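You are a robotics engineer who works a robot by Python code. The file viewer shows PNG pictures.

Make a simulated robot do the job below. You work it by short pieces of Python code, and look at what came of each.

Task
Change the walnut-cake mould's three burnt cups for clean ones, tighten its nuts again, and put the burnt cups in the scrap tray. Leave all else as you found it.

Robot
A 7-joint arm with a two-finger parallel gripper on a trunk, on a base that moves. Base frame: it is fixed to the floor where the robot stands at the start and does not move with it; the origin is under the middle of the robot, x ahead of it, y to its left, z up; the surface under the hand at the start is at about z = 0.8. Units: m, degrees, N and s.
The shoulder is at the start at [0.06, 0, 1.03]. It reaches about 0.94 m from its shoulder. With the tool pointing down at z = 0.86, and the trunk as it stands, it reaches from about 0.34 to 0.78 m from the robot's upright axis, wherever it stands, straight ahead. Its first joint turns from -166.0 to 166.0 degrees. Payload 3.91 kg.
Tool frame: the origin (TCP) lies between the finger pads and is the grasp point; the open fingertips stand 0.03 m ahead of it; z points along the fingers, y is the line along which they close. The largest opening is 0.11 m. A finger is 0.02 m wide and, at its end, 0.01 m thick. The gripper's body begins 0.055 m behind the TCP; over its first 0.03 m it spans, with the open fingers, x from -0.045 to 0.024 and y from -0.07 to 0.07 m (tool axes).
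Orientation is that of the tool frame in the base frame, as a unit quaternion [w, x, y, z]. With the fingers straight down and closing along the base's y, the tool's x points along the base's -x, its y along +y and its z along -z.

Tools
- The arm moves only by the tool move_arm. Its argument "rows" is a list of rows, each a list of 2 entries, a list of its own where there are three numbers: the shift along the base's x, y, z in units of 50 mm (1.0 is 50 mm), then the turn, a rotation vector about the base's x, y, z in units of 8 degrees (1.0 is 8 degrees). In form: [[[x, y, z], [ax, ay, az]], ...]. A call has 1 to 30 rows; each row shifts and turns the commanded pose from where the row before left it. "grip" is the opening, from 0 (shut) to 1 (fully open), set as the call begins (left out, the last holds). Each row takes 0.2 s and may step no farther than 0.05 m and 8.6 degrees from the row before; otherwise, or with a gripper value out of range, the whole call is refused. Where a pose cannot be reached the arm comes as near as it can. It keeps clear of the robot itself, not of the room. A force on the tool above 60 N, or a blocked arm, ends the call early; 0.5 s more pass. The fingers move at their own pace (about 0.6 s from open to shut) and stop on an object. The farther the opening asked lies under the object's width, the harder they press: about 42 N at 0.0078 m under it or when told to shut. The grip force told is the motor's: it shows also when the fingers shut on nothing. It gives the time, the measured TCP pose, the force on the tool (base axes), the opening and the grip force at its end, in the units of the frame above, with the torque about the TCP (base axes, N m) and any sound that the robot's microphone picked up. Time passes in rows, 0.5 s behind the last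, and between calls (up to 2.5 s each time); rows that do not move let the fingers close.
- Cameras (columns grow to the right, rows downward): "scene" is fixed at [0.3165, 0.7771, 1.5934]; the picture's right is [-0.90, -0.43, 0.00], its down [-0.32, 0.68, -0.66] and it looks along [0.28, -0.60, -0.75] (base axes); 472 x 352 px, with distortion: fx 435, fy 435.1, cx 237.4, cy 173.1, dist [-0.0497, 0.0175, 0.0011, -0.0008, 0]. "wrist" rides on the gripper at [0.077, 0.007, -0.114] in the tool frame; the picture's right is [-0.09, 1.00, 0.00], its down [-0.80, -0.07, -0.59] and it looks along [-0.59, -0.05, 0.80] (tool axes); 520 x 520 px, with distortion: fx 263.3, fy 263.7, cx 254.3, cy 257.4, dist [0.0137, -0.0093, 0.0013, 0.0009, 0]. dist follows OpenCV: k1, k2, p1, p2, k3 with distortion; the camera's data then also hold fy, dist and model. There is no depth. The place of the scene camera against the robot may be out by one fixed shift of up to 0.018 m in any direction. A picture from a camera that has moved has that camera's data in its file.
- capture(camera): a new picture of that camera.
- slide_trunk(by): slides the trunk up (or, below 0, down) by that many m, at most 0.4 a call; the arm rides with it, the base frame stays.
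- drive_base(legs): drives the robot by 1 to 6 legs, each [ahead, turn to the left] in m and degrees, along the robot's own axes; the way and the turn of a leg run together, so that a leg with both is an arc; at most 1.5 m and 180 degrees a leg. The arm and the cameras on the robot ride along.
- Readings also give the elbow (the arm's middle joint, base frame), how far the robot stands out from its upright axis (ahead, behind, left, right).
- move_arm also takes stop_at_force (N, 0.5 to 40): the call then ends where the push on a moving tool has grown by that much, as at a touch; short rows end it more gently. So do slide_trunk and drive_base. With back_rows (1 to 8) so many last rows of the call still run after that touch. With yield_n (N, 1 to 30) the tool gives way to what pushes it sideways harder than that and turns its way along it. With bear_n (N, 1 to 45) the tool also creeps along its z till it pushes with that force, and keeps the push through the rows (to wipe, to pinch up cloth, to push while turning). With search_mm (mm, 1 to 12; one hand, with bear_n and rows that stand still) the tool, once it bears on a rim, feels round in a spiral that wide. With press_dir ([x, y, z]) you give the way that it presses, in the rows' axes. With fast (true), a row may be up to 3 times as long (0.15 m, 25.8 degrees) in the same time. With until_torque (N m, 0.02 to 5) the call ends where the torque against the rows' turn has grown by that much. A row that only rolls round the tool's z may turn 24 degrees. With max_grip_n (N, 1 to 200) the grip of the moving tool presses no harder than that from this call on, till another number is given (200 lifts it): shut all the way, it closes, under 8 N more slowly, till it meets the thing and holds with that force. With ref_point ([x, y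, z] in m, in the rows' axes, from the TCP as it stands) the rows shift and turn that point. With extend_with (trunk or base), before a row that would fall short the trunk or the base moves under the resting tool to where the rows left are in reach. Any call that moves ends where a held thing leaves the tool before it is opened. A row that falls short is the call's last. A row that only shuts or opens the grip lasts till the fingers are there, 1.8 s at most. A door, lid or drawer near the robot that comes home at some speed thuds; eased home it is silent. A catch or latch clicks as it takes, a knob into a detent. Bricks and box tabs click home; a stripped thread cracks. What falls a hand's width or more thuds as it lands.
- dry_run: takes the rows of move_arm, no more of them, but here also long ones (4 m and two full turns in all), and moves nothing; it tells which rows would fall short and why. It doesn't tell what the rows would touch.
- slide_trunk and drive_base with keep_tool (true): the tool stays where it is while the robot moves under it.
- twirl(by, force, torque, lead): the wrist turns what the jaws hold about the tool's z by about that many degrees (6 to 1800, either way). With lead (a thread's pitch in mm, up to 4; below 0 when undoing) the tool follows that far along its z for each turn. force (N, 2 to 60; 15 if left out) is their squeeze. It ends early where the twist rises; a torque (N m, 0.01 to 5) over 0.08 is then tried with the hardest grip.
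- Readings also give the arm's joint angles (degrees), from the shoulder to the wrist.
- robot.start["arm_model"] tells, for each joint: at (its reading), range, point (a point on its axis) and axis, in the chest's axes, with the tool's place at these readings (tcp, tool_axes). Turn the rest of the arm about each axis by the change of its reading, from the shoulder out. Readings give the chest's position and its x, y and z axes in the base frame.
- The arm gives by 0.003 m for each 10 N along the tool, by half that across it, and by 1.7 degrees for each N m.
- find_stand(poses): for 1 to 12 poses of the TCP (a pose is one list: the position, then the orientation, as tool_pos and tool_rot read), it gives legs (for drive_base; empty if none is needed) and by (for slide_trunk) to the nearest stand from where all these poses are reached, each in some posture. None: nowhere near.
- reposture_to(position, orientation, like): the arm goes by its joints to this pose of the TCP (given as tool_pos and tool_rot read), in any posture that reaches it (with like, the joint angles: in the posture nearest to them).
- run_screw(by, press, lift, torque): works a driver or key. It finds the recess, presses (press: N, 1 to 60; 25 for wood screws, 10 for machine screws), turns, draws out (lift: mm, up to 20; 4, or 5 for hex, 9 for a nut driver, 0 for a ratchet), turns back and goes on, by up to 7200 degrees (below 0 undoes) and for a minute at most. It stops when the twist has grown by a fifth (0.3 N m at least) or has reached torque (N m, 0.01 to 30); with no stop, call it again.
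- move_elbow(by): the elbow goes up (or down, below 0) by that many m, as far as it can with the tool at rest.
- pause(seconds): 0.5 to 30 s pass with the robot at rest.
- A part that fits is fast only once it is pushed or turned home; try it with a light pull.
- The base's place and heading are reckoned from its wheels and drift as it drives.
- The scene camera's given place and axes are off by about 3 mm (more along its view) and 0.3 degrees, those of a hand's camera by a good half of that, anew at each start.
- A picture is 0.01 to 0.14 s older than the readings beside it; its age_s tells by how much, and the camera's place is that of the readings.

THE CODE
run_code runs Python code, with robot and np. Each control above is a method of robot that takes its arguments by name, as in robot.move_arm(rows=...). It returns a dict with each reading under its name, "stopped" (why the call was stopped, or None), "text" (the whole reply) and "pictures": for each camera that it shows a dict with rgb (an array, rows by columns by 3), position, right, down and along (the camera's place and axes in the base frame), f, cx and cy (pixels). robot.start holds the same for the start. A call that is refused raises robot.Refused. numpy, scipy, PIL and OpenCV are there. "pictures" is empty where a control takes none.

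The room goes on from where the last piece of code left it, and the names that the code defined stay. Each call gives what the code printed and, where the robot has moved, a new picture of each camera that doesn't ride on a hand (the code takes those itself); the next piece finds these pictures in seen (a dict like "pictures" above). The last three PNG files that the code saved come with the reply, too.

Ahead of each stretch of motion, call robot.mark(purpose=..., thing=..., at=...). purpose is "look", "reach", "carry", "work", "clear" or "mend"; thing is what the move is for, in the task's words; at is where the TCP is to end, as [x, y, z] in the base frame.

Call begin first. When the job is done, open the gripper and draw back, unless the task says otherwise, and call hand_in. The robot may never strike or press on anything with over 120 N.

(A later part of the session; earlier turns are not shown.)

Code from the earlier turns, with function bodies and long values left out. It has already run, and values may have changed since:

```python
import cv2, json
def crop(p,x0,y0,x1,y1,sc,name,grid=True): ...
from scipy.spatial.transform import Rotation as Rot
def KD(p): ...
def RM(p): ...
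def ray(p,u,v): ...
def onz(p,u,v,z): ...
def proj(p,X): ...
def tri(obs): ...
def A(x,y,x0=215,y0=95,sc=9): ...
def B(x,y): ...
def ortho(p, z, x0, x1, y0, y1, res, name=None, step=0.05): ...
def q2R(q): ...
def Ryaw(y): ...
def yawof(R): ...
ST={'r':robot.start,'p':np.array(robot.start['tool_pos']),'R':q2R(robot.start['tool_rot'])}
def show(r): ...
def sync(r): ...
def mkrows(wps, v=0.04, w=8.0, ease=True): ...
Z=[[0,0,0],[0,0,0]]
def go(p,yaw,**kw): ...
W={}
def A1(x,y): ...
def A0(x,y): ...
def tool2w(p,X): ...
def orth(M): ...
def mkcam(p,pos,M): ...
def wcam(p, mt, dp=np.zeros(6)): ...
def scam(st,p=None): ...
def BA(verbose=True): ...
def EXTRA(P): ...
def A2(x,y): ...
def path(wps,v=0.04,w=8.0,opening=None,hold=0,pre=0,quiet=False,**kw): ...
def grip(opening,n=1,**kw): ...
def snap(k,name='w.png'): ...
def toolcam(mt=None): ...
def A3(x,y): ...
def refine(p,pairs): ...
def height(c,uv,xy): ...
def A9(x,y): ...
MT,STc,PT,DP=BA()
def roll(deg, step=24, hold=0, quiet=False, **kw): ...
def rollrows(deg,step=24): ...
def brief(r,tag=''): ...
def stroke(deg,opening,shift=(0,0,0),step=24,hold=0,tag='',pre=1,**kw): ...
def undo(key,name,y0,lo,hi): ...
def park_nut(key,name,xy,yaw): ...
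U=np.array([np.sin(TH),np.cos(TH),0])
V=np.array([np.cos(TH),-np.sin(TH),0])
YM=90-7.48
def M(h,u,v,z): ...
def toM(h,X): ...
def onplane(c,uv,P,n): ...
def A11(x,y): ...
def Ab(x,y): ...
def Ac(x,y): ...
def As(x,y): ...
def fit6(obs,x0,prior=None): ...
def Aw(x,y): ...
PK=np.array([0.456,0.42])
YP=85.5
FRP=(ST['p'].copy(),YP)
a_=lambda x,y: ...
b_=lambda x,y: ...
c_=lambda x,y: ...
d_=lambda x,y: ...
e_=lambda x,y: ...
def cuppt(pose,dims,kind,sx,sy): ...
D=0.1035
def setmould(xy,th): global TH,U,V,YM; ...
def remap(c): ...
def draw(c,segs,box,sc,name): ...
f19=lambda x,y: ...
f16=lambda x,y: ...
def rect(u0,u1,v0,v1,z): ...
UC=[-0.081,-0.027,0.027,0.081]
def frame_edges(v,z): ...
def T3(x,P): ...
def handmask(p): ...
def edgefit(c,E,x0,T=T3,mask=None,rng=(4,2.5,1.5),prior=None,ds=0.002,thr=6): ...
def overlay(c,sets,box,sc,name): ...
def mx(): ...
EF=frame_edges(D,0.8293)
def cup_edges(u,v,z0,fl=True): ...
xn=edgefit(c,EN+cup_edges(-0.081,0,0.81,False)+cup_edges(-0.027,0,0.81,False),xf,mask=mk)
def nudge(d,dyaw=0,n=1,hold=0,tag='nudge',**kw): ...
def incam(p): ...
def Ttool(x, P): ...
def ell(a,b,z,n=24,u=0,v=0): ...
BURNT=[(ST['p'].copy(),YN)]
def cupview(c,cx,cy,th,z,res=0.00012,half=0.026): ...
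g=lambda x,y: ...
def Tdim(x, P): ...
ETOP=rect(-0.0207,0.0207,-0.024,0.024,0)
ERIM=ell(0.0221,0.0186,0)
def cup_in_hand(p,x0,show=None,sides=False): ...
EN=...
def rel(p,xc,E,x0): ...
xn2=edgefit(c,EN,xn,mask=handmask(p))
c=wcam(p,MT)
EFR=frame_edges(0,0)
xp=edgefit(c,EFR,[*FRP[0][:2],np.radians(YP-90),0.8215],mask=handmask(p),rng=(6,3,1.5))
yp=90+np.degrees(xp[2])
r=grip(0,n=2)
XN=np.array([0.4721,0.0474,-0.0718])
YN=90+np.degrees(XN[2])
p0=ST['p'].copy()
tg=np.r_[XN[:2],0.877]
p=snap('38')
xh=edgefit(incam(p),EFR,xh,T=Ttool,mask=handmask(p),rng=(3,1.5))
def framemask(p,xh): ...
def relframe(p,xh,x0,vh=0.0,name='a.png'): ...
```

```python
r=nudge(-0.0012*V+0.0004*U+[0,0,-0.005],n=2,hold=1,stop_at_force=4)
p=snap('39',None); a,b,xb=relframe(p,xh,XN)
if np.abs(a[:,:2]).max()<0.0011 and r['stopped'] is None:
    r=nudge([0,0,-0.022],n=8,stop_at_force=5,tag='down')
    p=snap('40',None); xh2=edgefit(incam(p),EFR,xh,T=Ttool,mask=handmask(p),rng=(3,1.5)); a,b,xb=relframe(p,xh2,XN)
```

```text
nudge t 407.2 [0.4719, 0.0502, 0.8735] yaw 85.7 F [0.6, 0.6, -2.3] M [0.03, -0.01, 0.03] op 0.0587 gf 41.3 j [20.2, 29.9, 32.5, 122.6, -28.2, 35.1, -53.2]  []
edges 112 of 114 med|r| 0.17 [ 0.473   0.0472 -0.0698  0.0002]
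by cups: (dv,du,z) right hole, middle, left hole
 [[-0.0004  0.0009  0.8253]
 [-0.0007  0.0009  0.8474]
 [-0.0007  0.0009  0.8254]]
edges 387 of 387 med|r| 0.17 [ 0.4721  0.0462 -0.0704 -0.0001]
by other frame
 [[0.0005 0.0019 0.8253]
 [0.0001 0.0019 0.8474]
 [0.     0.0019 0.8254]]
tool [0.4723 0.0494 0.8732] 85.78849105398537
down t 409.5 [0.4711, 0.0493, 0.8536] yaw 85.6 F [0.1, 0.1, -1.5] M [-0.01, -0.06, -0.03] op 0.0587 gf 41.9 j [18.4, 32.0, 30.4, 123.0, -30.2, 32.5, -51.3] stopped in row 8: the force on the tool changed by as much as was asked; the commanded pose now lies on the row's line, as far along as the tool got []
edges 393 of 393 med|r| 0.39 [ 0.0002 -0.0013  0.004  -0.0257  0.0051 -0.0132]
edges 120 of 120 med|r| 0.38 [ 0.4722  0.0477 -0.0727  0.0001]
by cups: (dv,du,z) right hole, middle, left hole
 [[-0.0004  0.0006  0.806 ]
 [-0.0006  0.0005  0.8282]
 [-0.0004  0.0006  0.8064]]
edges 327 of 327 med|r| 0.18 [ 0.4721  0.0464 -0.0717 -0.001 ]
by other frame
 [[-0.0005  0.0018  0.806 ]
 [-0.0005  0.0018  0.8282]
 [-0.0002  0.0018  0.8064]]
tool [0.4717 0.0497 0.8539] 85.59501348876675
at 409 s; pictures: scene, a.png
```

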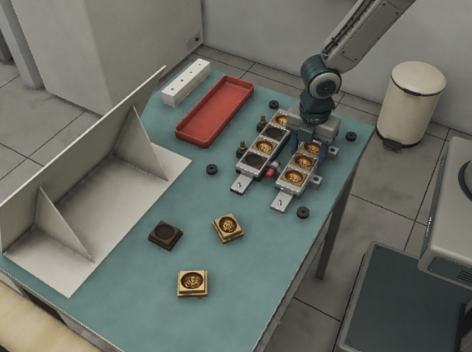

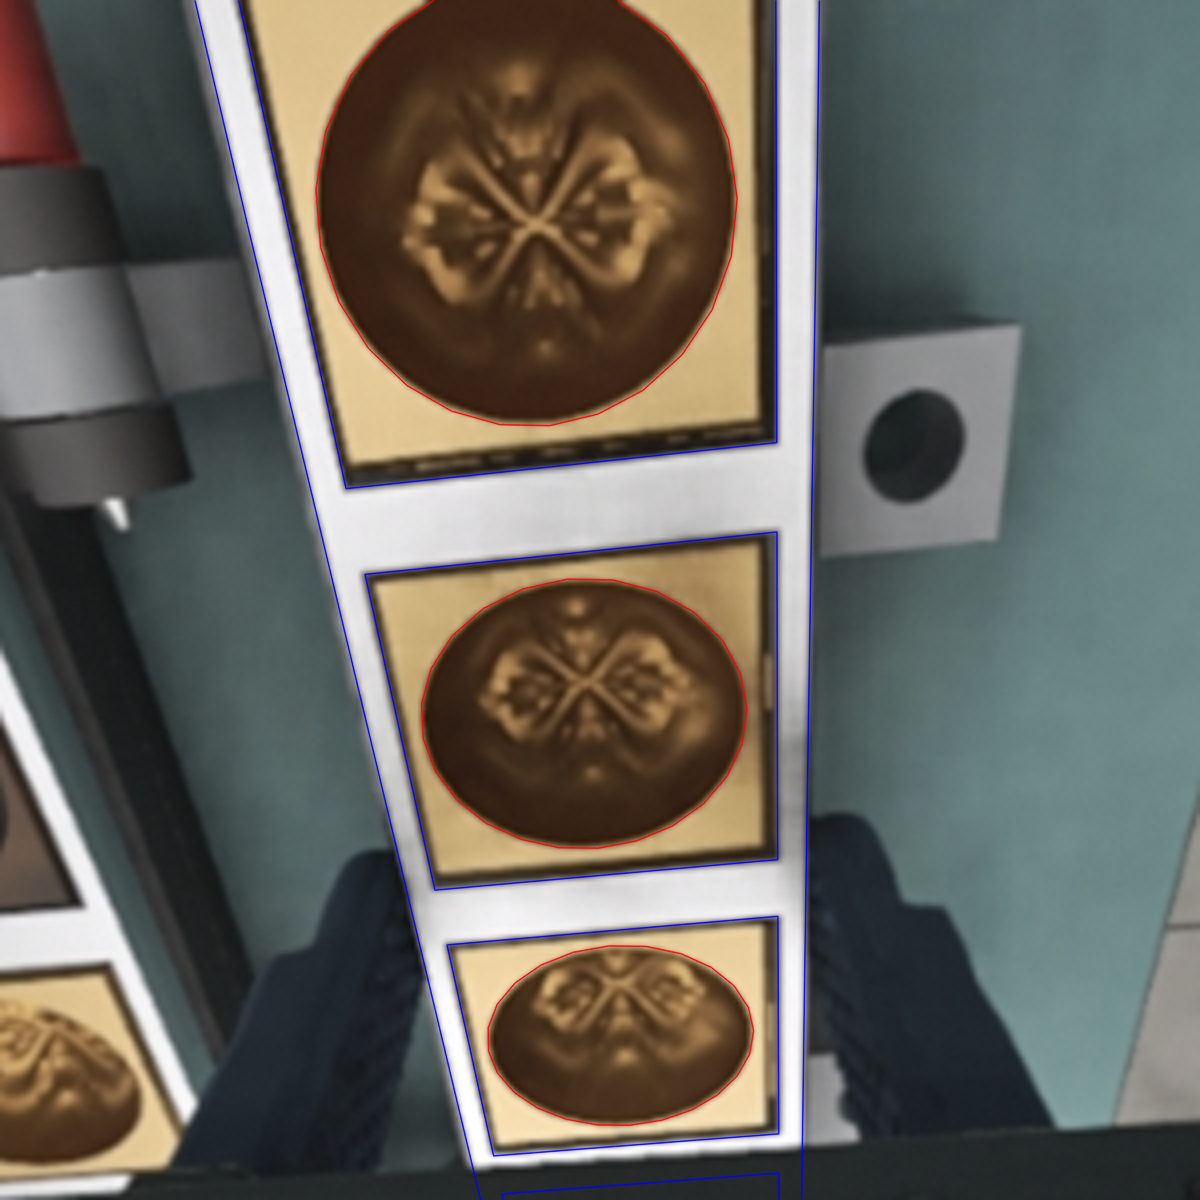

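```python
XN=np.array([0.4722,0.0474,-0.0718]); setmould(XN[:2],XN[2]); YN=YM
robot.mark(purpose='clear',thing='near retaining frame',at=list(M('N',0,0,0.88)))
grip(0.072)
robot.mark(purpose='reach',thing='far retaining frame',at=list(M('F',-0.001,0,0.854)))
path([(M('N',0.001,0,0.878),YN),(M('N',0,0.02,0.886),YN),(M('F',-0.001,-0.02,0.886),YN),(M('F',-0.001,0,0.875),YN)],v=0.025)
p=snap('41',None); c=wcam(p,MT)
xF=edgefit(c,EF,np.r_[XN,0],mask=handmask(p),rng=(5,2,1.2)); xN=edgefit(c,frame_edges(0,0.8293),np.r_[XN,0],mask=handmask(p),rng=(5,2,1.2))
overlay(c,[(EF,xF,T3,(255,0,0)),(frame_edges(0,0.8293),xN,T3,(255,0,0))],(100,0,520,300),3,'a.png')
crop(seen['scene'],215,95,360,225,9,'b.png')
```

```text
t 409.9 pos [0.4703, 0.0511, 0.8547] yaw 85.6 z-axis [-0.0029 -0.0027 -1.    ] F [-0.8, -0.8, 0.3] M [0.0, -0.02, -0.04] open 0.0728 gf 0.0 stop None
    mean force: [0.5, 0.0, -0.63]
    joint angles: [18.2, 32.0, 30.3, 123.0, -30.3, 32.5, -51.1]
    joints allow a turn about the tool's z of: [310.0, -150.0]
t 411.7 pos [0.5742, 0.0391, 0.8733] yaw 86.2 z-axis [-0.0069  0.0045 -1.    ] F [0.6, 0.1, 0.0] M [0.01, -0.01, -0.05] open 0.0728 gf 0.0 stop None
    joint angles: [18.8, 40.6, 31.5, 101.9, -27.9, 45.8, -59.5]
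    joints allow a turn about the tool's z of: [300.0, -140.0]
edges 490 of 491 med|r| 0.20 [ 0.4711  0.0458 -0.0712 -0.0005]
edges 387 of 388 med|r| 0.18 [ 0.4704  0.0477 -0.0716 -0.0011]
at 412 s; pictures: scene, a.png, b.png
```

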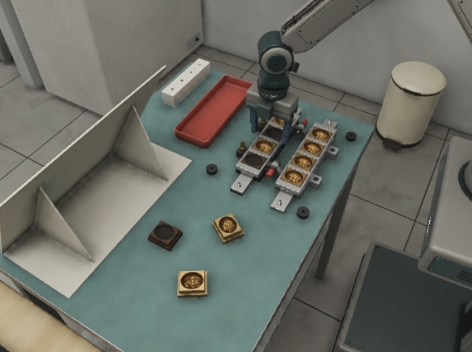

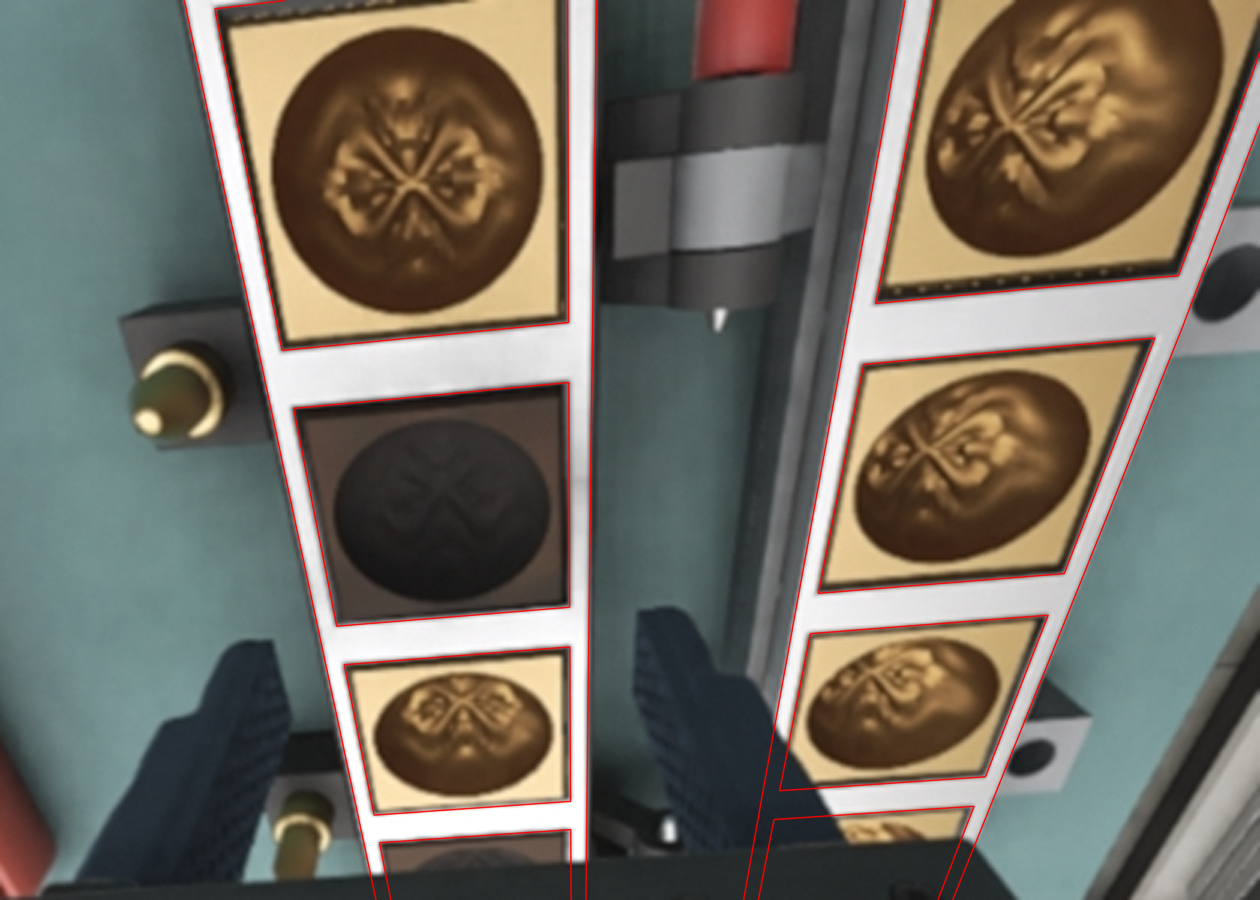

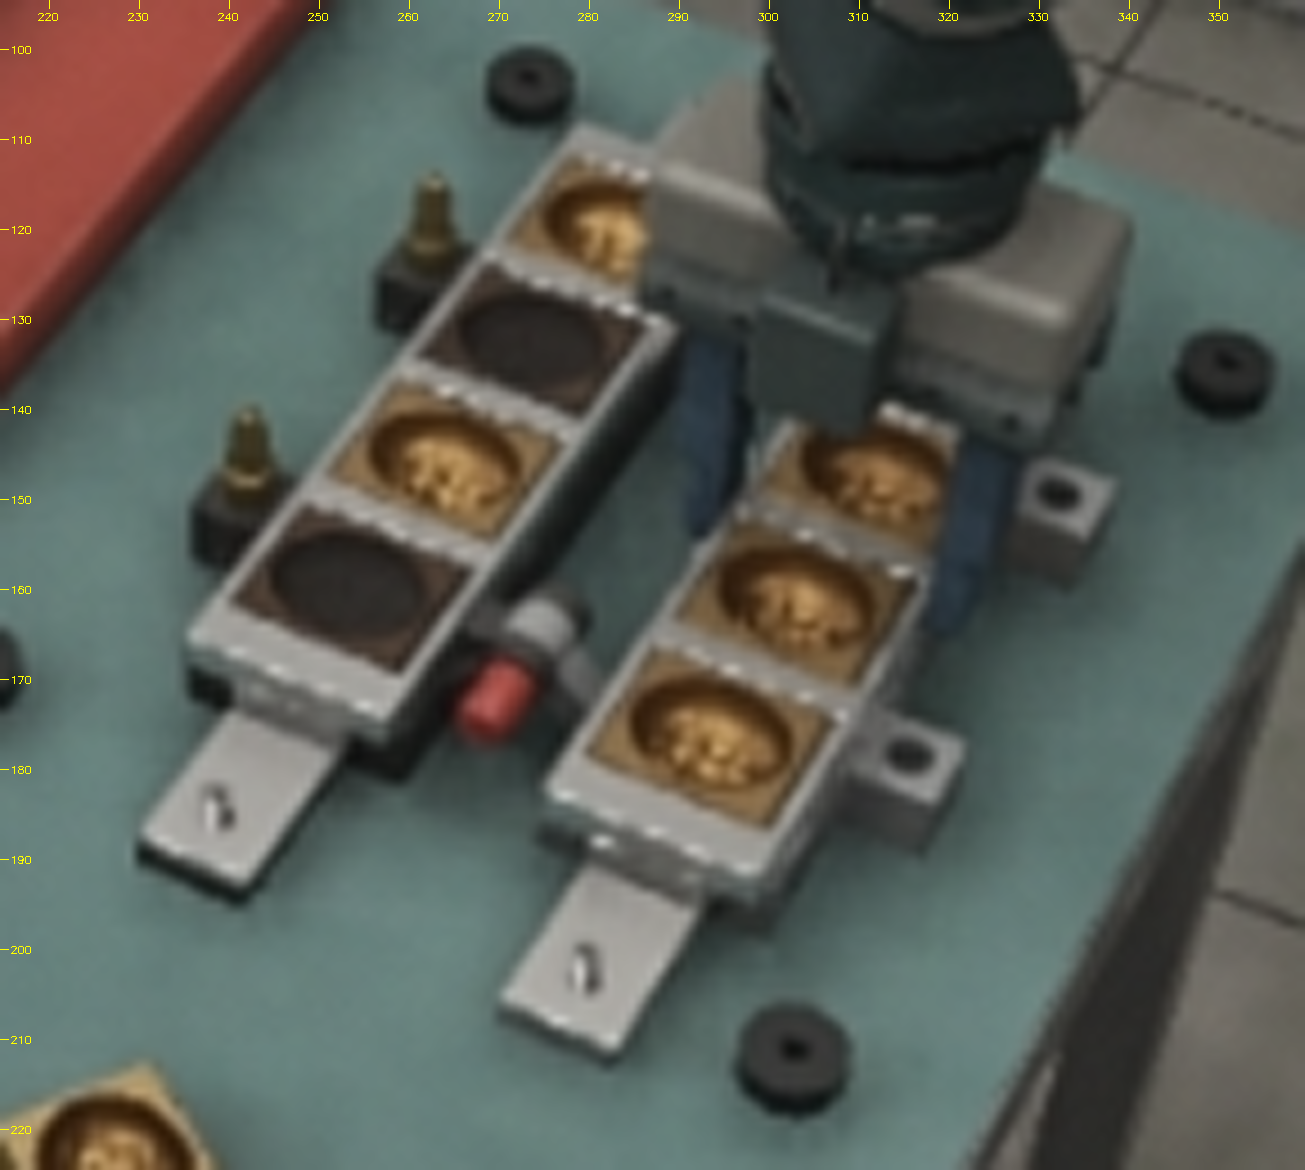

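```python
ST['p']=0.5*(ST['p']+c['tp']); ST['R']=Rot.from_rotvec(0.5*(c['tR']*ST['R'].inv()).as_rotvec())*ST['R']
g=T3(xF[:3],[D,0,0.8545])[0]; yf=90+np.degrees(xF[2])
r=go(g,yf,v=0.012,stop_at_force=5,quiet=True); brief(r,'down')
r=grip(0,n=2); assert 0.056<r['opening']<0.061
robot.mark(purpose='carry',thing='far retaining frame',at=[*PK,0.846])
r=nudge([0,0,0.028],n=6,hold=2,stop_at_force=10,tag='lift')
p=snap('42'); xh=edgefit(incam(p),EFR,[0,0,0,-0.025,0,0],T=Ttool,mask=handmask(p),rng=(5,3,1.5))
```

```text
down t 412.9 [0.5753, 0.0399, 0.8578] yaw 86.0 F [-0.4, 0.0, -0.4] M [-0.02, 0.03, 0.02] op 0.0728 gf 0.1 j [17.6, 42.0, 30.0, 102.5, -29.5, 43.0, -58.1]  []
t 413.8 pos [0.5754, 0.0411, 0.8565] yaw 86.2 z-axis [ 0.0056 -0.003  -1.    ] F [-0.6, -0.2, 1.0] M [0.23, -0.03, 0.08] open 0.0589 gf 41.8 stop None
    mean force: [-0.05, 0.31, 0.15]
    joint angles: [17.6, 42.0, 30.0, 102.5, -29.5, 43.2, -58.1]
    joints allow a turn about the tool's z of: [300.0, -140.0]
lift t 415.5 [0.5749, 0.0393, 0.8852] yaw 86.2 F [0.13, -0.27, -1.55] M [0.04, -0.03, -0.05] op 0.0589 gf 42.4 j [18.8, 39.3, 31.6, 102.1, -27.6, 46.1, -59.6]  []
edges 398 of 399 med|r| 0.37 [ 0.0002 -0.0012 -0.0055 -0.0282  0.0009  0.0059]
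at 416 s; pictures: scene, w.png
```

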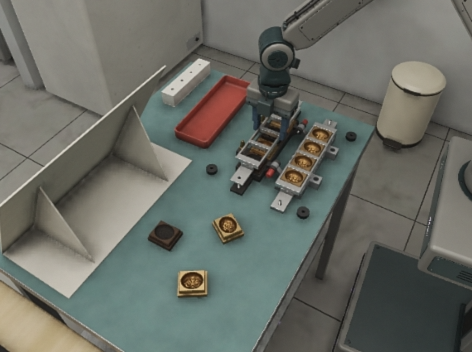

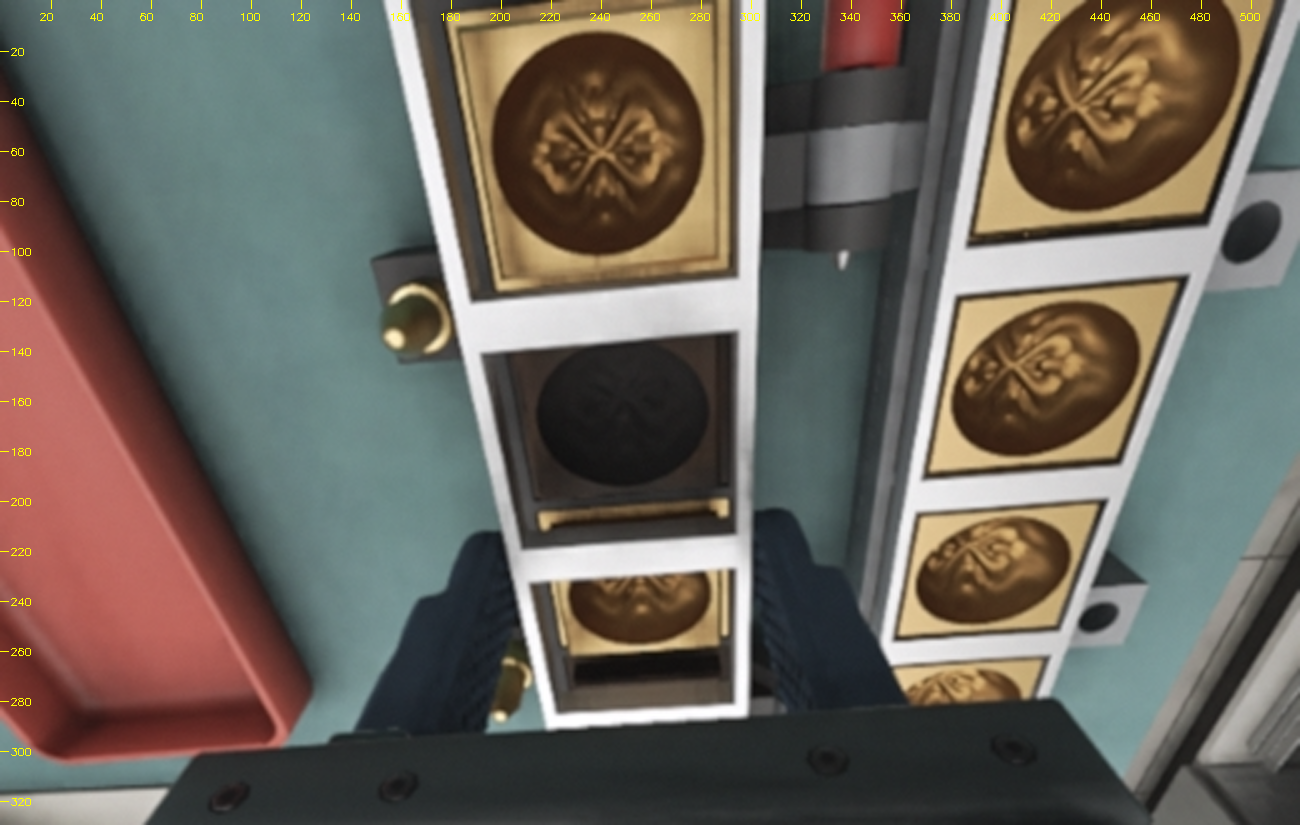

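```python
p0=ST['p'].copy()
path([(p0+[0,0,0.018],yf),(p0+[-0.02,0.06,0.026],yf),([0.462,0.39,0.905],YP),([*PK,0.885],YP),([*PK,0.859],YP)],v=0.04,w=5)
r=go([*PK,0.842],YP,v=0.003,stop_at_force=3.5); assert r['stopped']
FRP=(ST['p'].copy(),YP); snap('43',None)
robot.mark(purpose='clear',thing='far retaining frame',at=[*FRP[0][:2],0.88])
r=grip(0.070)
r=go([*FRP[0][:2],0.875],YP,v=0.03,quiet=True)
robot.mark(purpose='reach',thing='first burnt cup in the far half',at=list(M('F',-0.027,0,0.855)))
path([([0.465,0.38,0.90],YP),(M('F',0.0,-0.008,0.90),YN),(M('F',-0.027,0,0.888),YN),(M('F',-0.027,0,0.874),YN)],v=0.048,opening=0.06)
p=snap('44')
```

```text
t 418.5 pos [0.4556, 0.4191, 0.8556] yaw 85.5 z-axis [-0.0058 -0.0026 -1.    ] F [-0.3, -0.1, -1.7] M [0.03, 0.01, 0.04] open 0.0589 gf 41.5 stop None
    joint angles: [-26.6, 49.4, 30.7, 87.9, -29.5, 51.1, -18.2]
    joints allow a turn about the tool's z of: [250.0, -170.0]
t 420.2 pos [0.4565, 0.4188, 0.8495] yaw 85.5 z-axis [ 0.003   0.0055 -1.    ] F [0.1, -0.1, -1.7] M [0.0, 0.01, -0.01] open 0.0589 gf 41.9 stop stopped in row 6: the force on the tool changed by as much as was asked; the commanded pose now lies on the row's line, as far along as the tool got
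    joint angles: [-26.8, 49.6, 30.1, 88.6, -30.0, 49.7, -17.6]
    joints allow a turn about the tool's z of: [250.0, -170.0]
    stopped in row 6: the force on the tool changed by as much as was asked; the commanded pose now lies on the row's line, as far along as the tool got
t 421.0 pos [0.4568, 0.4193, 0.8493] yaw 85.5 z-axis [ 0.003   0.0055 -1.    ] F [0.0, -0.6, 0.2] M [-0.01, 0.02, 0.0] open 0.0697 gf 0.2 stop None
    mean force: [-0.03, 0.01, -0.21]
    joint angles: [-26.9, 49.7, 30.1, 88.5, -30.0, 49.8, -17.6]
    joints allow a turn about the tool's z of: [250.0, -170.0]
t 424.4 pos [0.5717, 0.0127, 0.8752] yaw 85.5 z-axis [ 0.0001  0.0028 -1.    ] F [-0.5, -0.3, 0.1] M [-0.01, 0.05, 0.0] open 0.0599 gf 0.2 stop None
    joint angles: [21.5, 39.8, 30.9, 103.0, -27.5, 44.9, -62.0]
    joints allow a turn about the tool's z of: [300.0, -140.0]
at 424 s; pictures: scene, w.png
```

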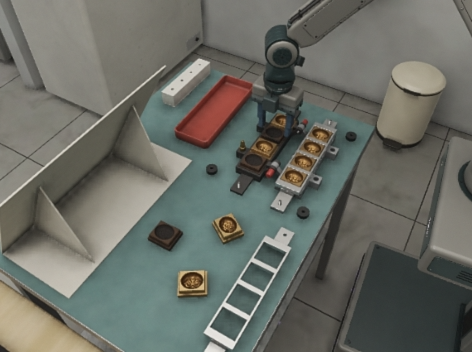

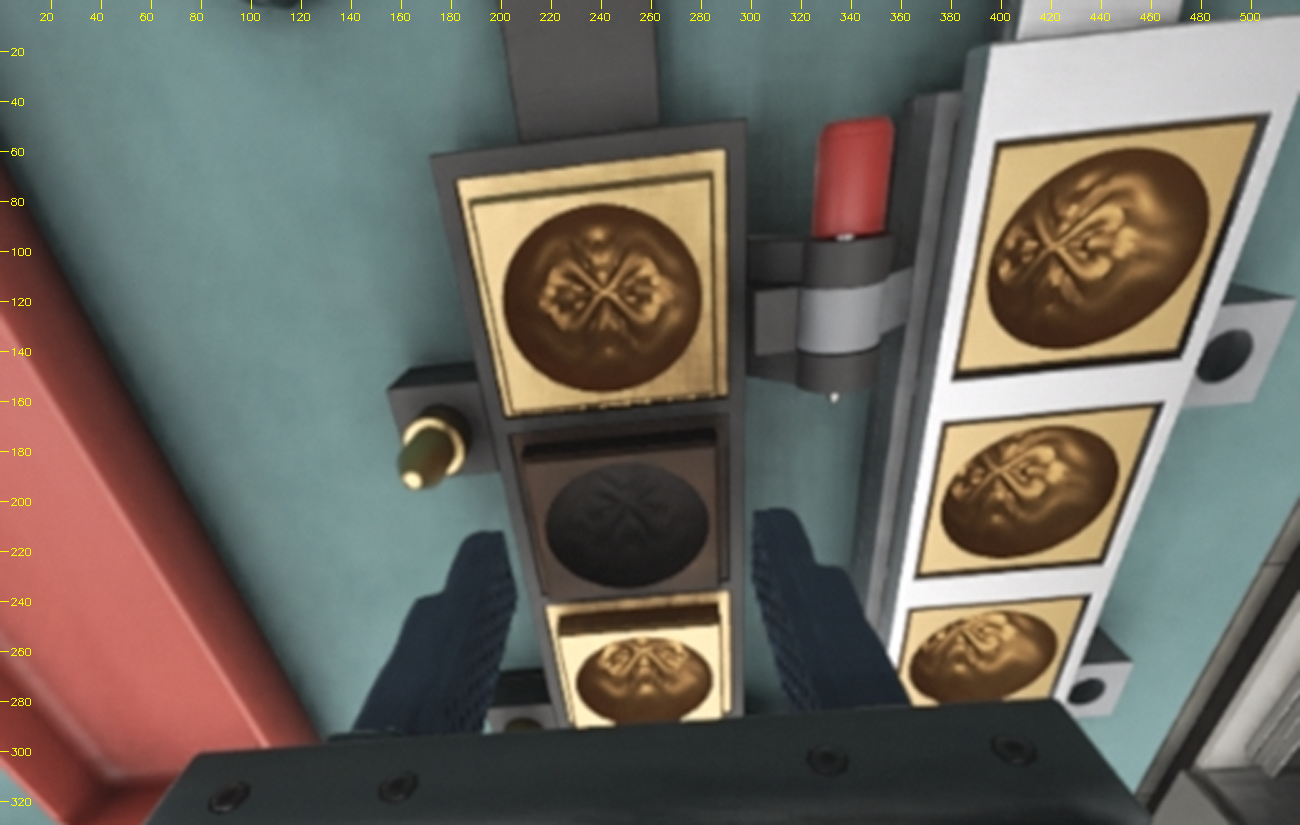

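```python
ZC=0.8275
def rimE(u,v,z=ZC): return ell(0.0221,0.0186,z,u=u,v=v)
def baseE(v): return rect(-0.1115,0.1115,v-0.0332,v+0.0332,0.8165)
ENF=frame_edges(0,0.8285)
p=W['44']; c=wcam(p,MT); mk=handmask(p)
pz=lambda x:[x[3]/0.001]
x1=edgefit(c,rimE(-0.081,D)+rimE(0.027,D),np.r_[XN,0],mask=mk,prior=pz)
x2=edgefit(c,ENF,np.r_[XN,0],mask=mk,prior=pz)
x3=edgefit(c,baseE(D),np.r_[XN,0],mask=mk,prior=pz,thr=3)
x4=edgefit(c,rimE(-0.027,D)+rect(-0.0477,-0.0063,D-0.024,D+0.024,ZC),np.r_[XN,0],mask=mk,prior=pz,thr=2,rng=(3,2,1.2))
g=T3(x1[:3],[D,-0.027,0.8545])[0]; print(g,c['tp'],ST['p'])
r=go(g,YN,v=0.012,stop_at_force=4,quiet=True); brief(r,'down')
p=snap('45',None); xc=cup_in_hand(p,[0,0,0,-0.026],'a.png')
```

```text
edges 85 of 89 med|r| 0.26 [ 0.4717  0.0467 -0.0742  0.0005]
edges 407 of 408 med|r| 0.14 [ 0.4704  0.0477 -0.0718 -0.0004]
edges 209 of 209 med|r| 0.40 [ 0.472   0.0479 -0.0752 -0.0006]
edges 110 of 136 med|r| 0.12 [ 0.4718  0.0472 -0.0714 -0.0004]
[0.5729 0.0121 0.8545] [0.5717 0.0121 0.8751] [0.5728 0.0129 0.8745]
down t 425.6 [0.5725, 0.0121, 0.8549] yaw 85.5 F [-0.2, -0.7, 0.0] M [0.03, -0.03, 0.02] op 0.0599 gf 0.1 j [20.6, 41.7, 29.6, 103.2, -28.8, 42.7, -61.1]  []
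edges 96 of 96 med|r| 0.31 [ 0.0007  0.0008  0.007  -0.0263]
at 426 s; pictures: scene, a.png
```

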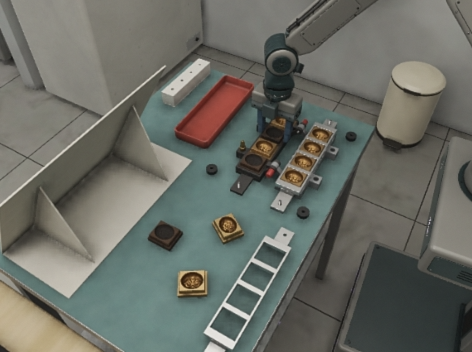

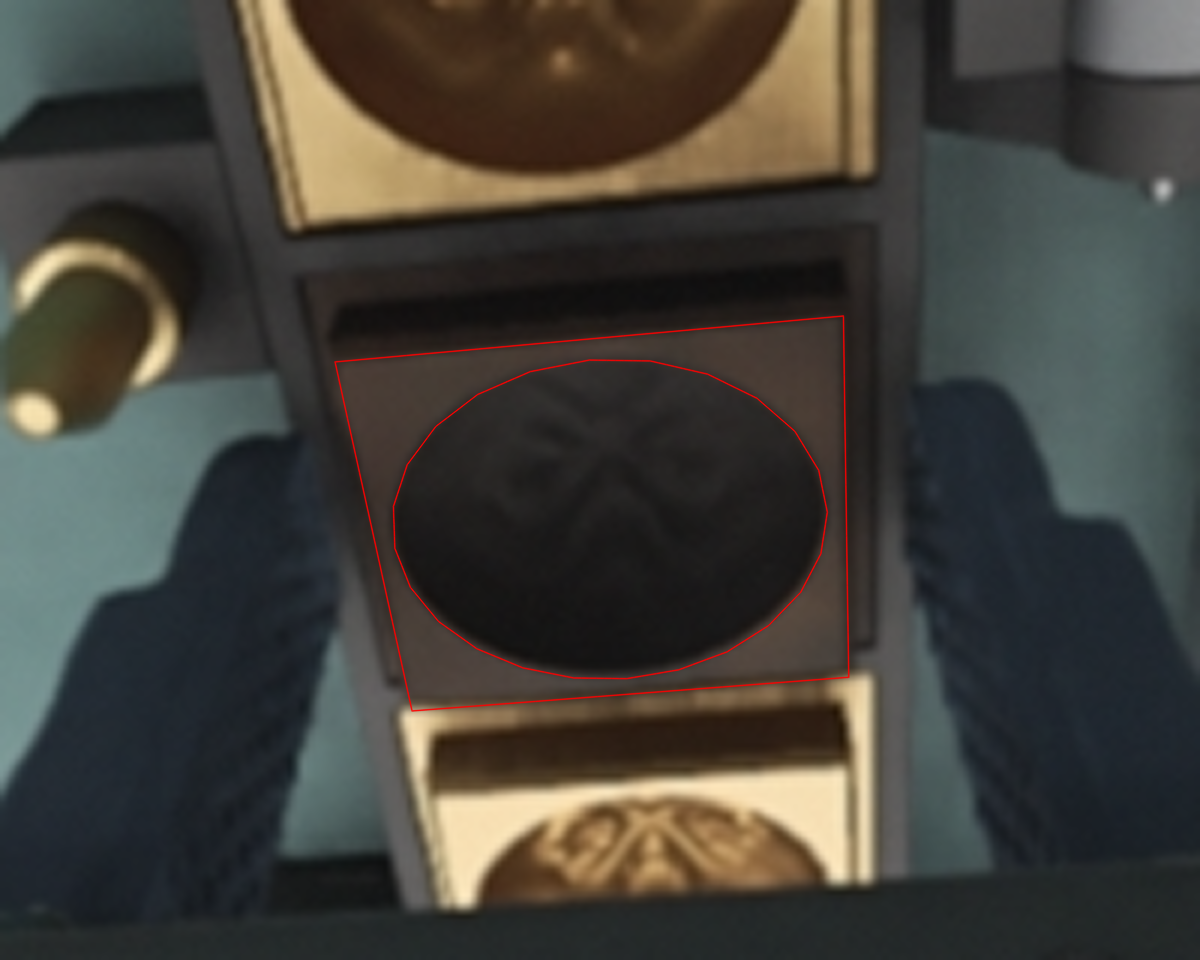

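```python
r=grip(0,n=2); assert r['opening']<0.052; snap('46',None)
S2=np.array([0.665,0.262])
robot.mark(purpose='carry',thing='first burnt cup from the far half',at=[*S2,0.843])
r=nudge([0,0,0.014],n=4,hold=1,stop_at_force=12,tag='lift'); assert r['stopped'] is None
p0=ST['p'].copy()
path([(p0+[0,0,0.022],YN),(p0+[0.005,0.035,0.038],YN),([0.655,0.235,0.903],YN),([*S2,0.882],YN),([*S2,0.852],YN)],v=0.042,quiet=True)
r=go([*S2,0.836],YN,v=0.003,stop_at_force=3.5,quiet=True); brief(r,'down'); assert r['stopped']
BURNT.append((ST['p'].copy(),YN)); snap('47',None)
robot.mark(purpose='clear',thing='first burnt cup from the far half',at=[*S2,0.87])
r=robot.move_arm(rows=[Z],grip=0.061/0.11); ST['r']=r
xb=np.array([0.5585,0.3056,np.radians(-37.6)]); yb=90+np.degrees(xb[2]); gb=np.r_[xb[:2],0.8438]
robot.mark(purpose='reach',thing='second clean cup',at=list(gb))
p0=ST['p'].copy()
path([(p0+[0,0,0.028],YN),(p0+[-0.02,0.008,0.036],YN-7),(gb+[0.012,-0.005,0.034],yb+3),(gb+[0,0,0.021],yb)],v=0.03)
p=snap('48',None); c=wcam(p,MT)
ECT=ETOP+ERIM
xb2=edgefit(c,ECT,np.r_[xb,0.817],mask=handmask(p),rng=(3,1.5,1.2),prior=lambda x:[(x[3]-0.817)/0.001])
overlay(c,[(ECT,xb2,T3,(255,0,0))],(150,150,350,300),6,'a.png'); print(c['tp'],ST['p'])
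```

```text
t 426.6 pos [0.5727, 0.0125, 0.8547] yaw 85.7 z-axis [ 0.0001  0.0028 -1.    ] F [0.2, -0.2, -0.2] M [0.0, 0.02, -0.01] open 0.0493 gf 41.8 stop None
    mean force: [0.18, 0.03, 0.18]
    joint angles: [20.5, 41.7, 29.6, 103.1, -28.9, 42.8, -61.2]
    joints allow a turn about the tool's z of: [300.0, -140.0]
lift t 427.8 [0.572, 0.0125, 0.8688] yaw 85.7 F [-0.6, 0.1, -1.2] M [0.02, 0.01, 0.0] op 0.0493 gf 41.9 j [21.0, 40.4, 30.4, 102.8, -27.9, 44.7, -62.0]  []
down t 431.7 [0.6657, 0.2621, 0.8455] yaw 85.7 F [0.7, 0.7, -1.5] M [0.02, -0.01, 0.0] op 0.0493 gf 41.8 j [-9.0, 61.4, 29.4, 63.7, -29.2, 61.9, -46.8] stopped in row 5: the force on the tool changed by as much as was asked; the commanded pose now lies on the row's line, as far along as the tool got []
t 434.1 pos [0.5578, 0.3045, 0.8651] yaw 52.7 z-axis [ 0.0062 -0.0036 -1.    ] F [0.0, 1.1, -0.1] M [0.01, 0.01, 0.0] open 0.0613 gf 0.1 stop None
    joint angles: [-17.1, 47.4, 22.3, 86.2, -21.7, 50.4, -6.0]
    joints allow a turn about the tool's z of: [230.0, -190.0]
edges 136 of 136 med|r| 0.12 [ 0.5592  0.3062 -0.6605  0.816 ]
[0.5581 0.3041 0.8654] [0.5582 0.3052 0.8649]
at 434 s; pictures: scene, a.png
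```

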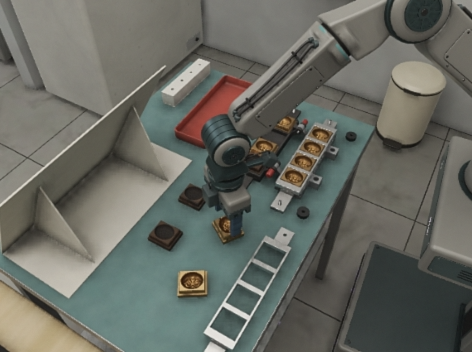

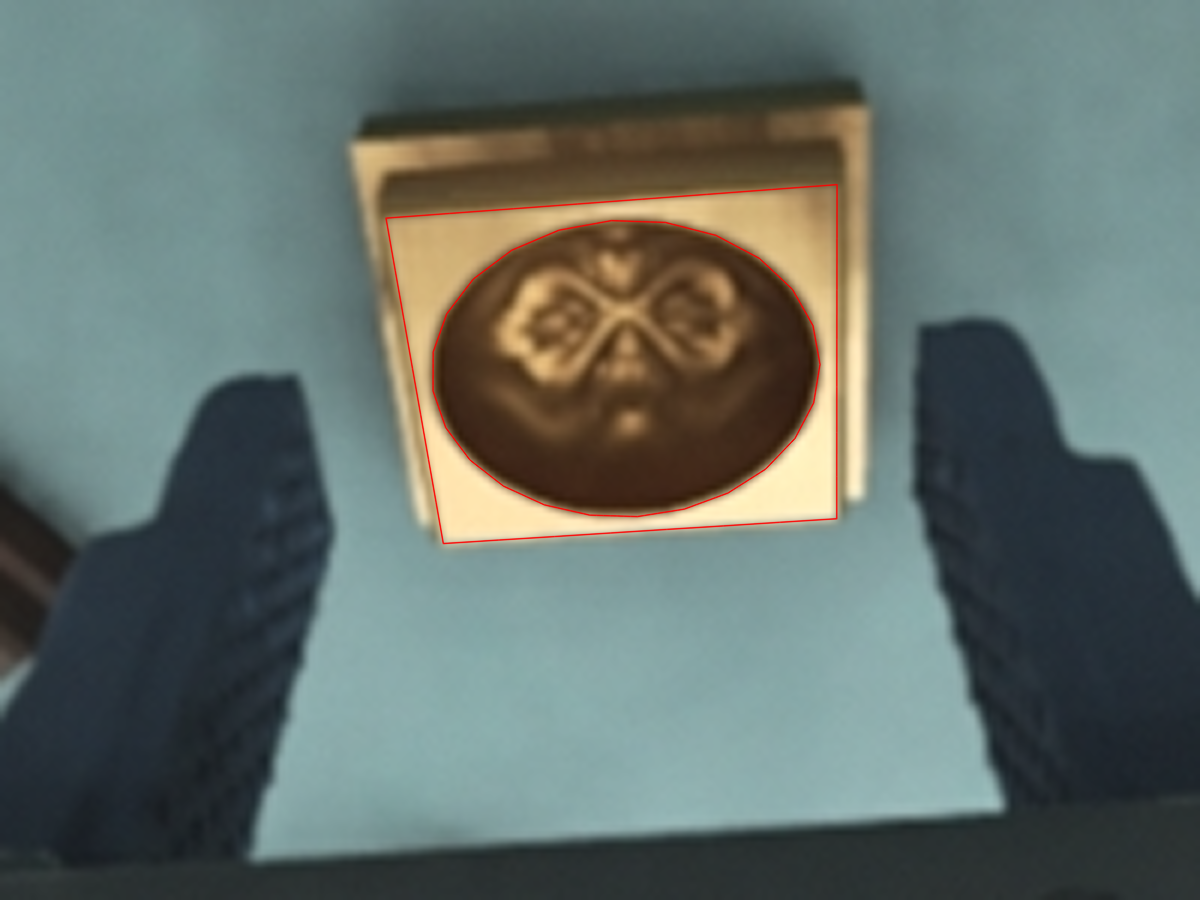

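```python
def pick_clean(xb2,off,key):
    g=T3(xb2[:3],[0,-off,0.8438])[0]; y=90+np.degrees(xb2[2])
    r=go(g,y,v=0.015,stop_at_force=5,quiet=True); brief(r,'down')
    p=snap(key,None); xc=cup_in_hand(p,[0,off,0,-0.027])
    if not 0.0258<-xc[3]<0.0285:
        nudge([0,0,0.7*(0.027+xc[3])],stop_at_force=4); p=snap(key,None); xc=cup_in_hand(p,[0,off,0,-0.027])
    r=grip(0,n=2); assert r['opening']<0.052
    r=nudge([0,0,0.015],n=2,tag='lift')
    p=snap(key+'l',None); xc=cup_in_hand(p,np.r_[xc,0],'a.png'); print('tilt',np.degrees(xc[4]))
    return xc,y
xc,y=pick_clean(xb2,0,'49')
assert abs(xc[4])<0.03 and r['stopped'] is not None or True
if abs(xc[4])<0.03:
    tg=M('F',-0.027-xc[1],-xc[0],ZC-xc[3]+0.0145)
    robot.mark(purpose='carry',thing='second clean cup',at=[*tg[:2],0.855])
    p0=ST['p'].copy()
    path([(p0+[0,0,0.02],y),(p0+[0.003,-0.04,0.046],y+8),(tg+[0,0.03,0.036],YN),(tg+[0,0,0.02],YN),(tg,YN)],v=0.038,hold=2)
    p=snap('50',None); xc=cup_in_hand(p,xc,'a.png')
```

```text
down t 435.4 [0.5601, 0.3069, 0.842] yaw 52.3 F [-0.3, -0.5, -0.7] M [0.02, 0.0, 0.01] op 0.0613 gf 0.0 j [-17.7, 49.9, 21.5, 85.7, -22.1, 49.1, -5.3]  []
edges 96 of 96 med|r| 0.09 [-0.0002  0.0007 -0.0033 -0.0252]
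nudge t 435.9 [0.5585, 0.3062, 0.8433] yaw 52.3 F [-0.2, 0.2, -0.3] M [0.02, 0.0, 0.02] op 0.0613 gf 0.1 j [-17.7, 49.8, 21.5, 85.6, -22.1, 49.1, -5.3]  []
edges 96 of 96 med|r| 0.10 [-0.0001  0.0006 -0.0032 -0.0263]
t 436.8 pos [0.5586, 0.3062, 0.8433] yaw 52.3 z-axis [-0.0027 -0.008  -1.    ] F [-0.5, 0.0, -0.1] M [-0.01, -0.03, 0.01] open 0.0497 gf 42.3 stop None
    mean force: [-0.14, 0.03, -0.07]
    joint angles: [-17.8, 49.8, 21.5, 85.6, -22.1, 49.2, -5.3]
    joints allow a turn about the tool's z of: [230.0, -190.0]
lift t 437.5 [0.5588, 0.3081, 0.8593] yaw 52.3 F [0.8, 0.2, -0.9] M [0.01, 0.04, 0.04] op 0.0497 gf 42.1 j [-17.6, 48.4, 22.0, 85.4, -21.5, 50.8, -5.6]  []
edges 96 of 96 med|r| 0.10 [ 0.0003  0.0003 -0.0028 -0.0261 -0.0048]
tilt -0.2752187808942516
t 440.2 pos [0.5724, 0.014, 0.8691] yaw 85.8 z-axis [ 0.0014 -0.0015 -1.    ] F [-0.7, -0.2, -1.1] M [0.02, 0.02, 0.0] open 0.0497 gf 41.5 stop None
    mean force: [-0.12, -0.05, -1.59]
    joint angles: [20.5, 40.3, 29.7, 103.1, -27.8, 44.0, -61.9]
    joints allow a turn about the tool's z of: [300.0, -140.0]
edges 96 of 96 med|r| 0.11 [ 0.0003  0.0004 -0.0065 -0.0263 -0.0015]
at 440 s; pictures: scene, a.png
```

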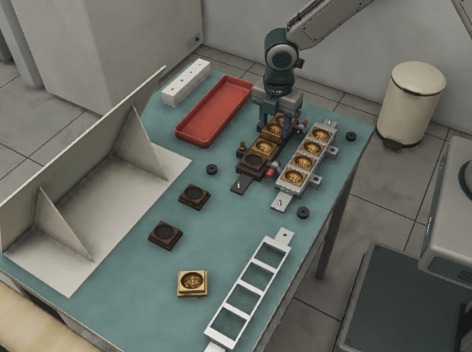

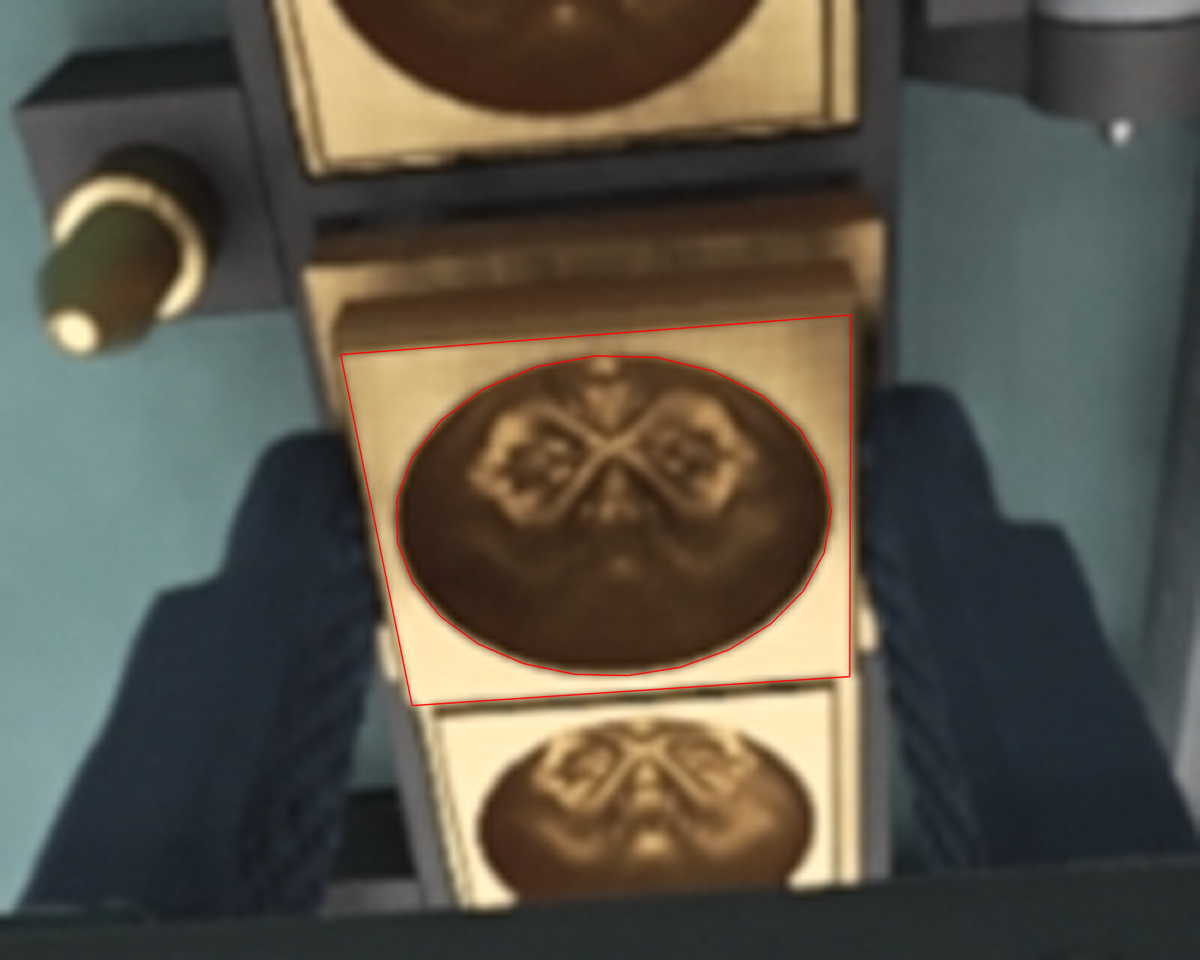

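```python
def cupmask(p,xc):
    m=handmask(p); P=np.array([(sx*0.030,sy*0.026,z) for sx in(-1,1) for sy in(-1,1) for z in(-0.01,-0.02)]+[(sx*0.026,sy*0.0225,0) for sx in(-1,1) for sy in(-1,1)])
    cv2.fillConvexPoly(m,cv2.convexHull(proj(incam(p),Ttool(xc,P)).astype(np.int32)),0); return m
def relcup(p,xc,E,u0,v0,x0=None):
    c=wcam(p,MT); xb=edgefit(c,E,np.r_[XN,0] if x0 is None else x0,mask=cupmask(p,xc),rng=(5,2.5,1.2),prior=lambda x:[x[3]/0.003])
    X=tool2w(c,Ttool(xc,np.array([[0,0,-0.015],[0,0.01,-0.015]]))); d=X[:,:2]-xb[:2]; c_,s_=np.cos(xb[2]),np.sin(xb[2]); L=np.c_[c_*d[:,0]+s_*d[:,1]-v0,-s_*d[:,0]+c_*d[:,1]-u0]
    o=np.r_[L[0],X[0,2]+0.015-ZC-xb[3],np.degrees(np.arctan2(-(L[1]-L[0])[0],(L[1]-L[0])[1]))]; print('  dv,du,dz,dyaw',o); return o
ENB=rimE(-0.081,D)+rimE(0.027,D)+rect(-0.1017,-0.0603,D-0.024,D+0.024,ZC)
xr=cup_in_hand(W['46'],[0,0,0,-0.026])
for E in (ENB,ENF):
    ref=relcup(W['46'],xr,E,-0.027,D); now=relcup(W['50'],xc[:4],E,-0.027,D)
```

```text
edges 95 of 96 med|r| 0.31 [ 0.0002  0.0005  0.     -0.0262]
edges 149 of 158 med|r| 0.13 [ 0.4719  0.0467 -0.0744 -0.0006]
  dv,du,dz,dyaw [-0.0004  0.0001  0.0015 -0.0004]
edges 151 of 169 med|r| 0.13 [ 0.4722  0.0473 -0.0739 -0.0011]
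  dv,du,dz,dyaw [-0.0008  0.0006  0.0159 -0.3578]
edges 362 of 362 med|r| 0.20 [ 0.4706  0.0475 -0.0727 -0.0005]
  dv,du,dz,dyaw [ 0.0008 -0.0008  0.0014 -0.0945]
edges 414 of 416 med|r| 0.20 [ 0.471   0.0482 -0.0724 -0.0007]
  dv,du,dz,dyaw [ 0.0004 -0.0004  0.0154 -0.44  ]
at 440 s; pictures: none, as the robot has not moved
```

```python
ref=relcup(W['46'],xr,ENB,-0.027,D)
r=nudge(0.0003*V-0.0003*U+[0,0,-0.0045],dyaw=0.3,n=2,stop_at_force=4)
p=snap('51',None); e=relcup(p,xc[:4],ENB,-0.027,D)-ref; print(e)
if r['stopped'] is None and np.abs(e[:2]).max()<0.0007:
    r=nudge([0,0,-0.013],n=7,stop_at_force=5,tag='down')
    p=snap('52',None); xc2=cup_in_hand(p,xc,'a.png'); e=relcup(p,xc2[:4],ENB,-0.027,D)-ref; print(e)
```

```text
edges 149 of 158 med|r| 0.13 [ 0.4719  0.0467 -0.0744 -0.0006]
  dv,du,dz,dyaw [-0.0004  0.0001  0.0015 -0.0004]
nudge t 441.0 [0.5726, 0.0143, 0.8641] yaw 86.4 F [0.2, -0.1, -1.7] M [0.0, -0.01, 0.01] op 0.0497 gf 41.7 j [20.3, 40.8, 29.6, 103.1, -28.2, 43.5, -62.1]  []
edges 151 of 166 med|r| 0.18 [ 0.472   0.0474 -0.0737 -0.0007]
  dv,du,dz,dyaw [-0.0006  0.001   0.0112  0.2003]
[-0.0001  0.0009  0.0098  0.2008]
at 441 s; pictures: scene
```

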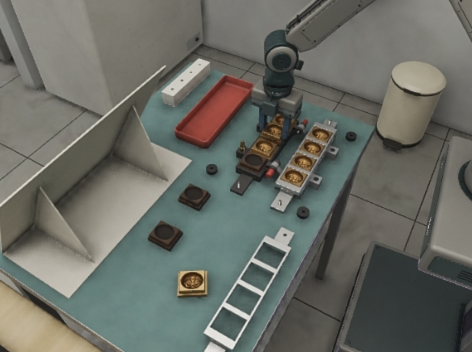

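```python
r=nudge(-0.0006*U+[0,0,-0.0004],stop_at_force=4)
p=snap('51',None); e=relcup(p,xc[:4],ENB,-0.027,D)-ref; print(e)
if r['stopped'] is None and np.abs(e[:2]).max()<0.0008:
    r=nudge([0,0,-0.013],n=7,stop_at_force=5,tag='down')
    p=snap('52',None); xc2=cup_in_hand(p,xc,'a.png'); e=relcup(p,xc2[:4],ENB,-0.027,D)-ref; print(e)
```

```text
nudge t 441.5 [0.5739, 0.0134, 0.8634] yaw 86.2 F [0.0, 0.9, -0.7] M [0.0, -0.02, -0.04] op 0.0497 gf 42.2 j [20.4, 40.9, 29.6, 103.0, -28.2, 43.6, -62.2]  []
edges 149 of 166 med|r| 0.09 [ 0.4724  0.0475 -0.0748 -0.001 ]
  dv,du,dz,dyaw [-0.      0.0003  0.0107  0.1956]
[0.0004 0.0002 0.0093 0.196 ]
down t 442.6 [0.5737, 0.0137, 0.863] yaw 86.2 F [-1.2, 1.4, -0.2] M [0.02, 0.0, -0.04] op 0.0497 gf 42.1 j [20.3, 40.9, 29.5, 103.0, -28.2, 43.5, -62.1] stopped in row 3: the force on the tool changed by as much as was asked; the commanded pose now lies on the row's line, as far along as the tool got []
edges 96 of 96 med|r| 0.17 [ 0.0003  0.0006 -0.0059 -0.0265  0.0098]
edges 149 of 166 med|r| 0.11 [ 0.4724  0.0475 -0.0747 -0.0009]
  dv,du,dz,dyaw [-0.0003  0.0007  0.01    0.2147]
[0.0001 0.0006 0.0086 0.2151]
at 443 s; pictures: scene, a.png
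```

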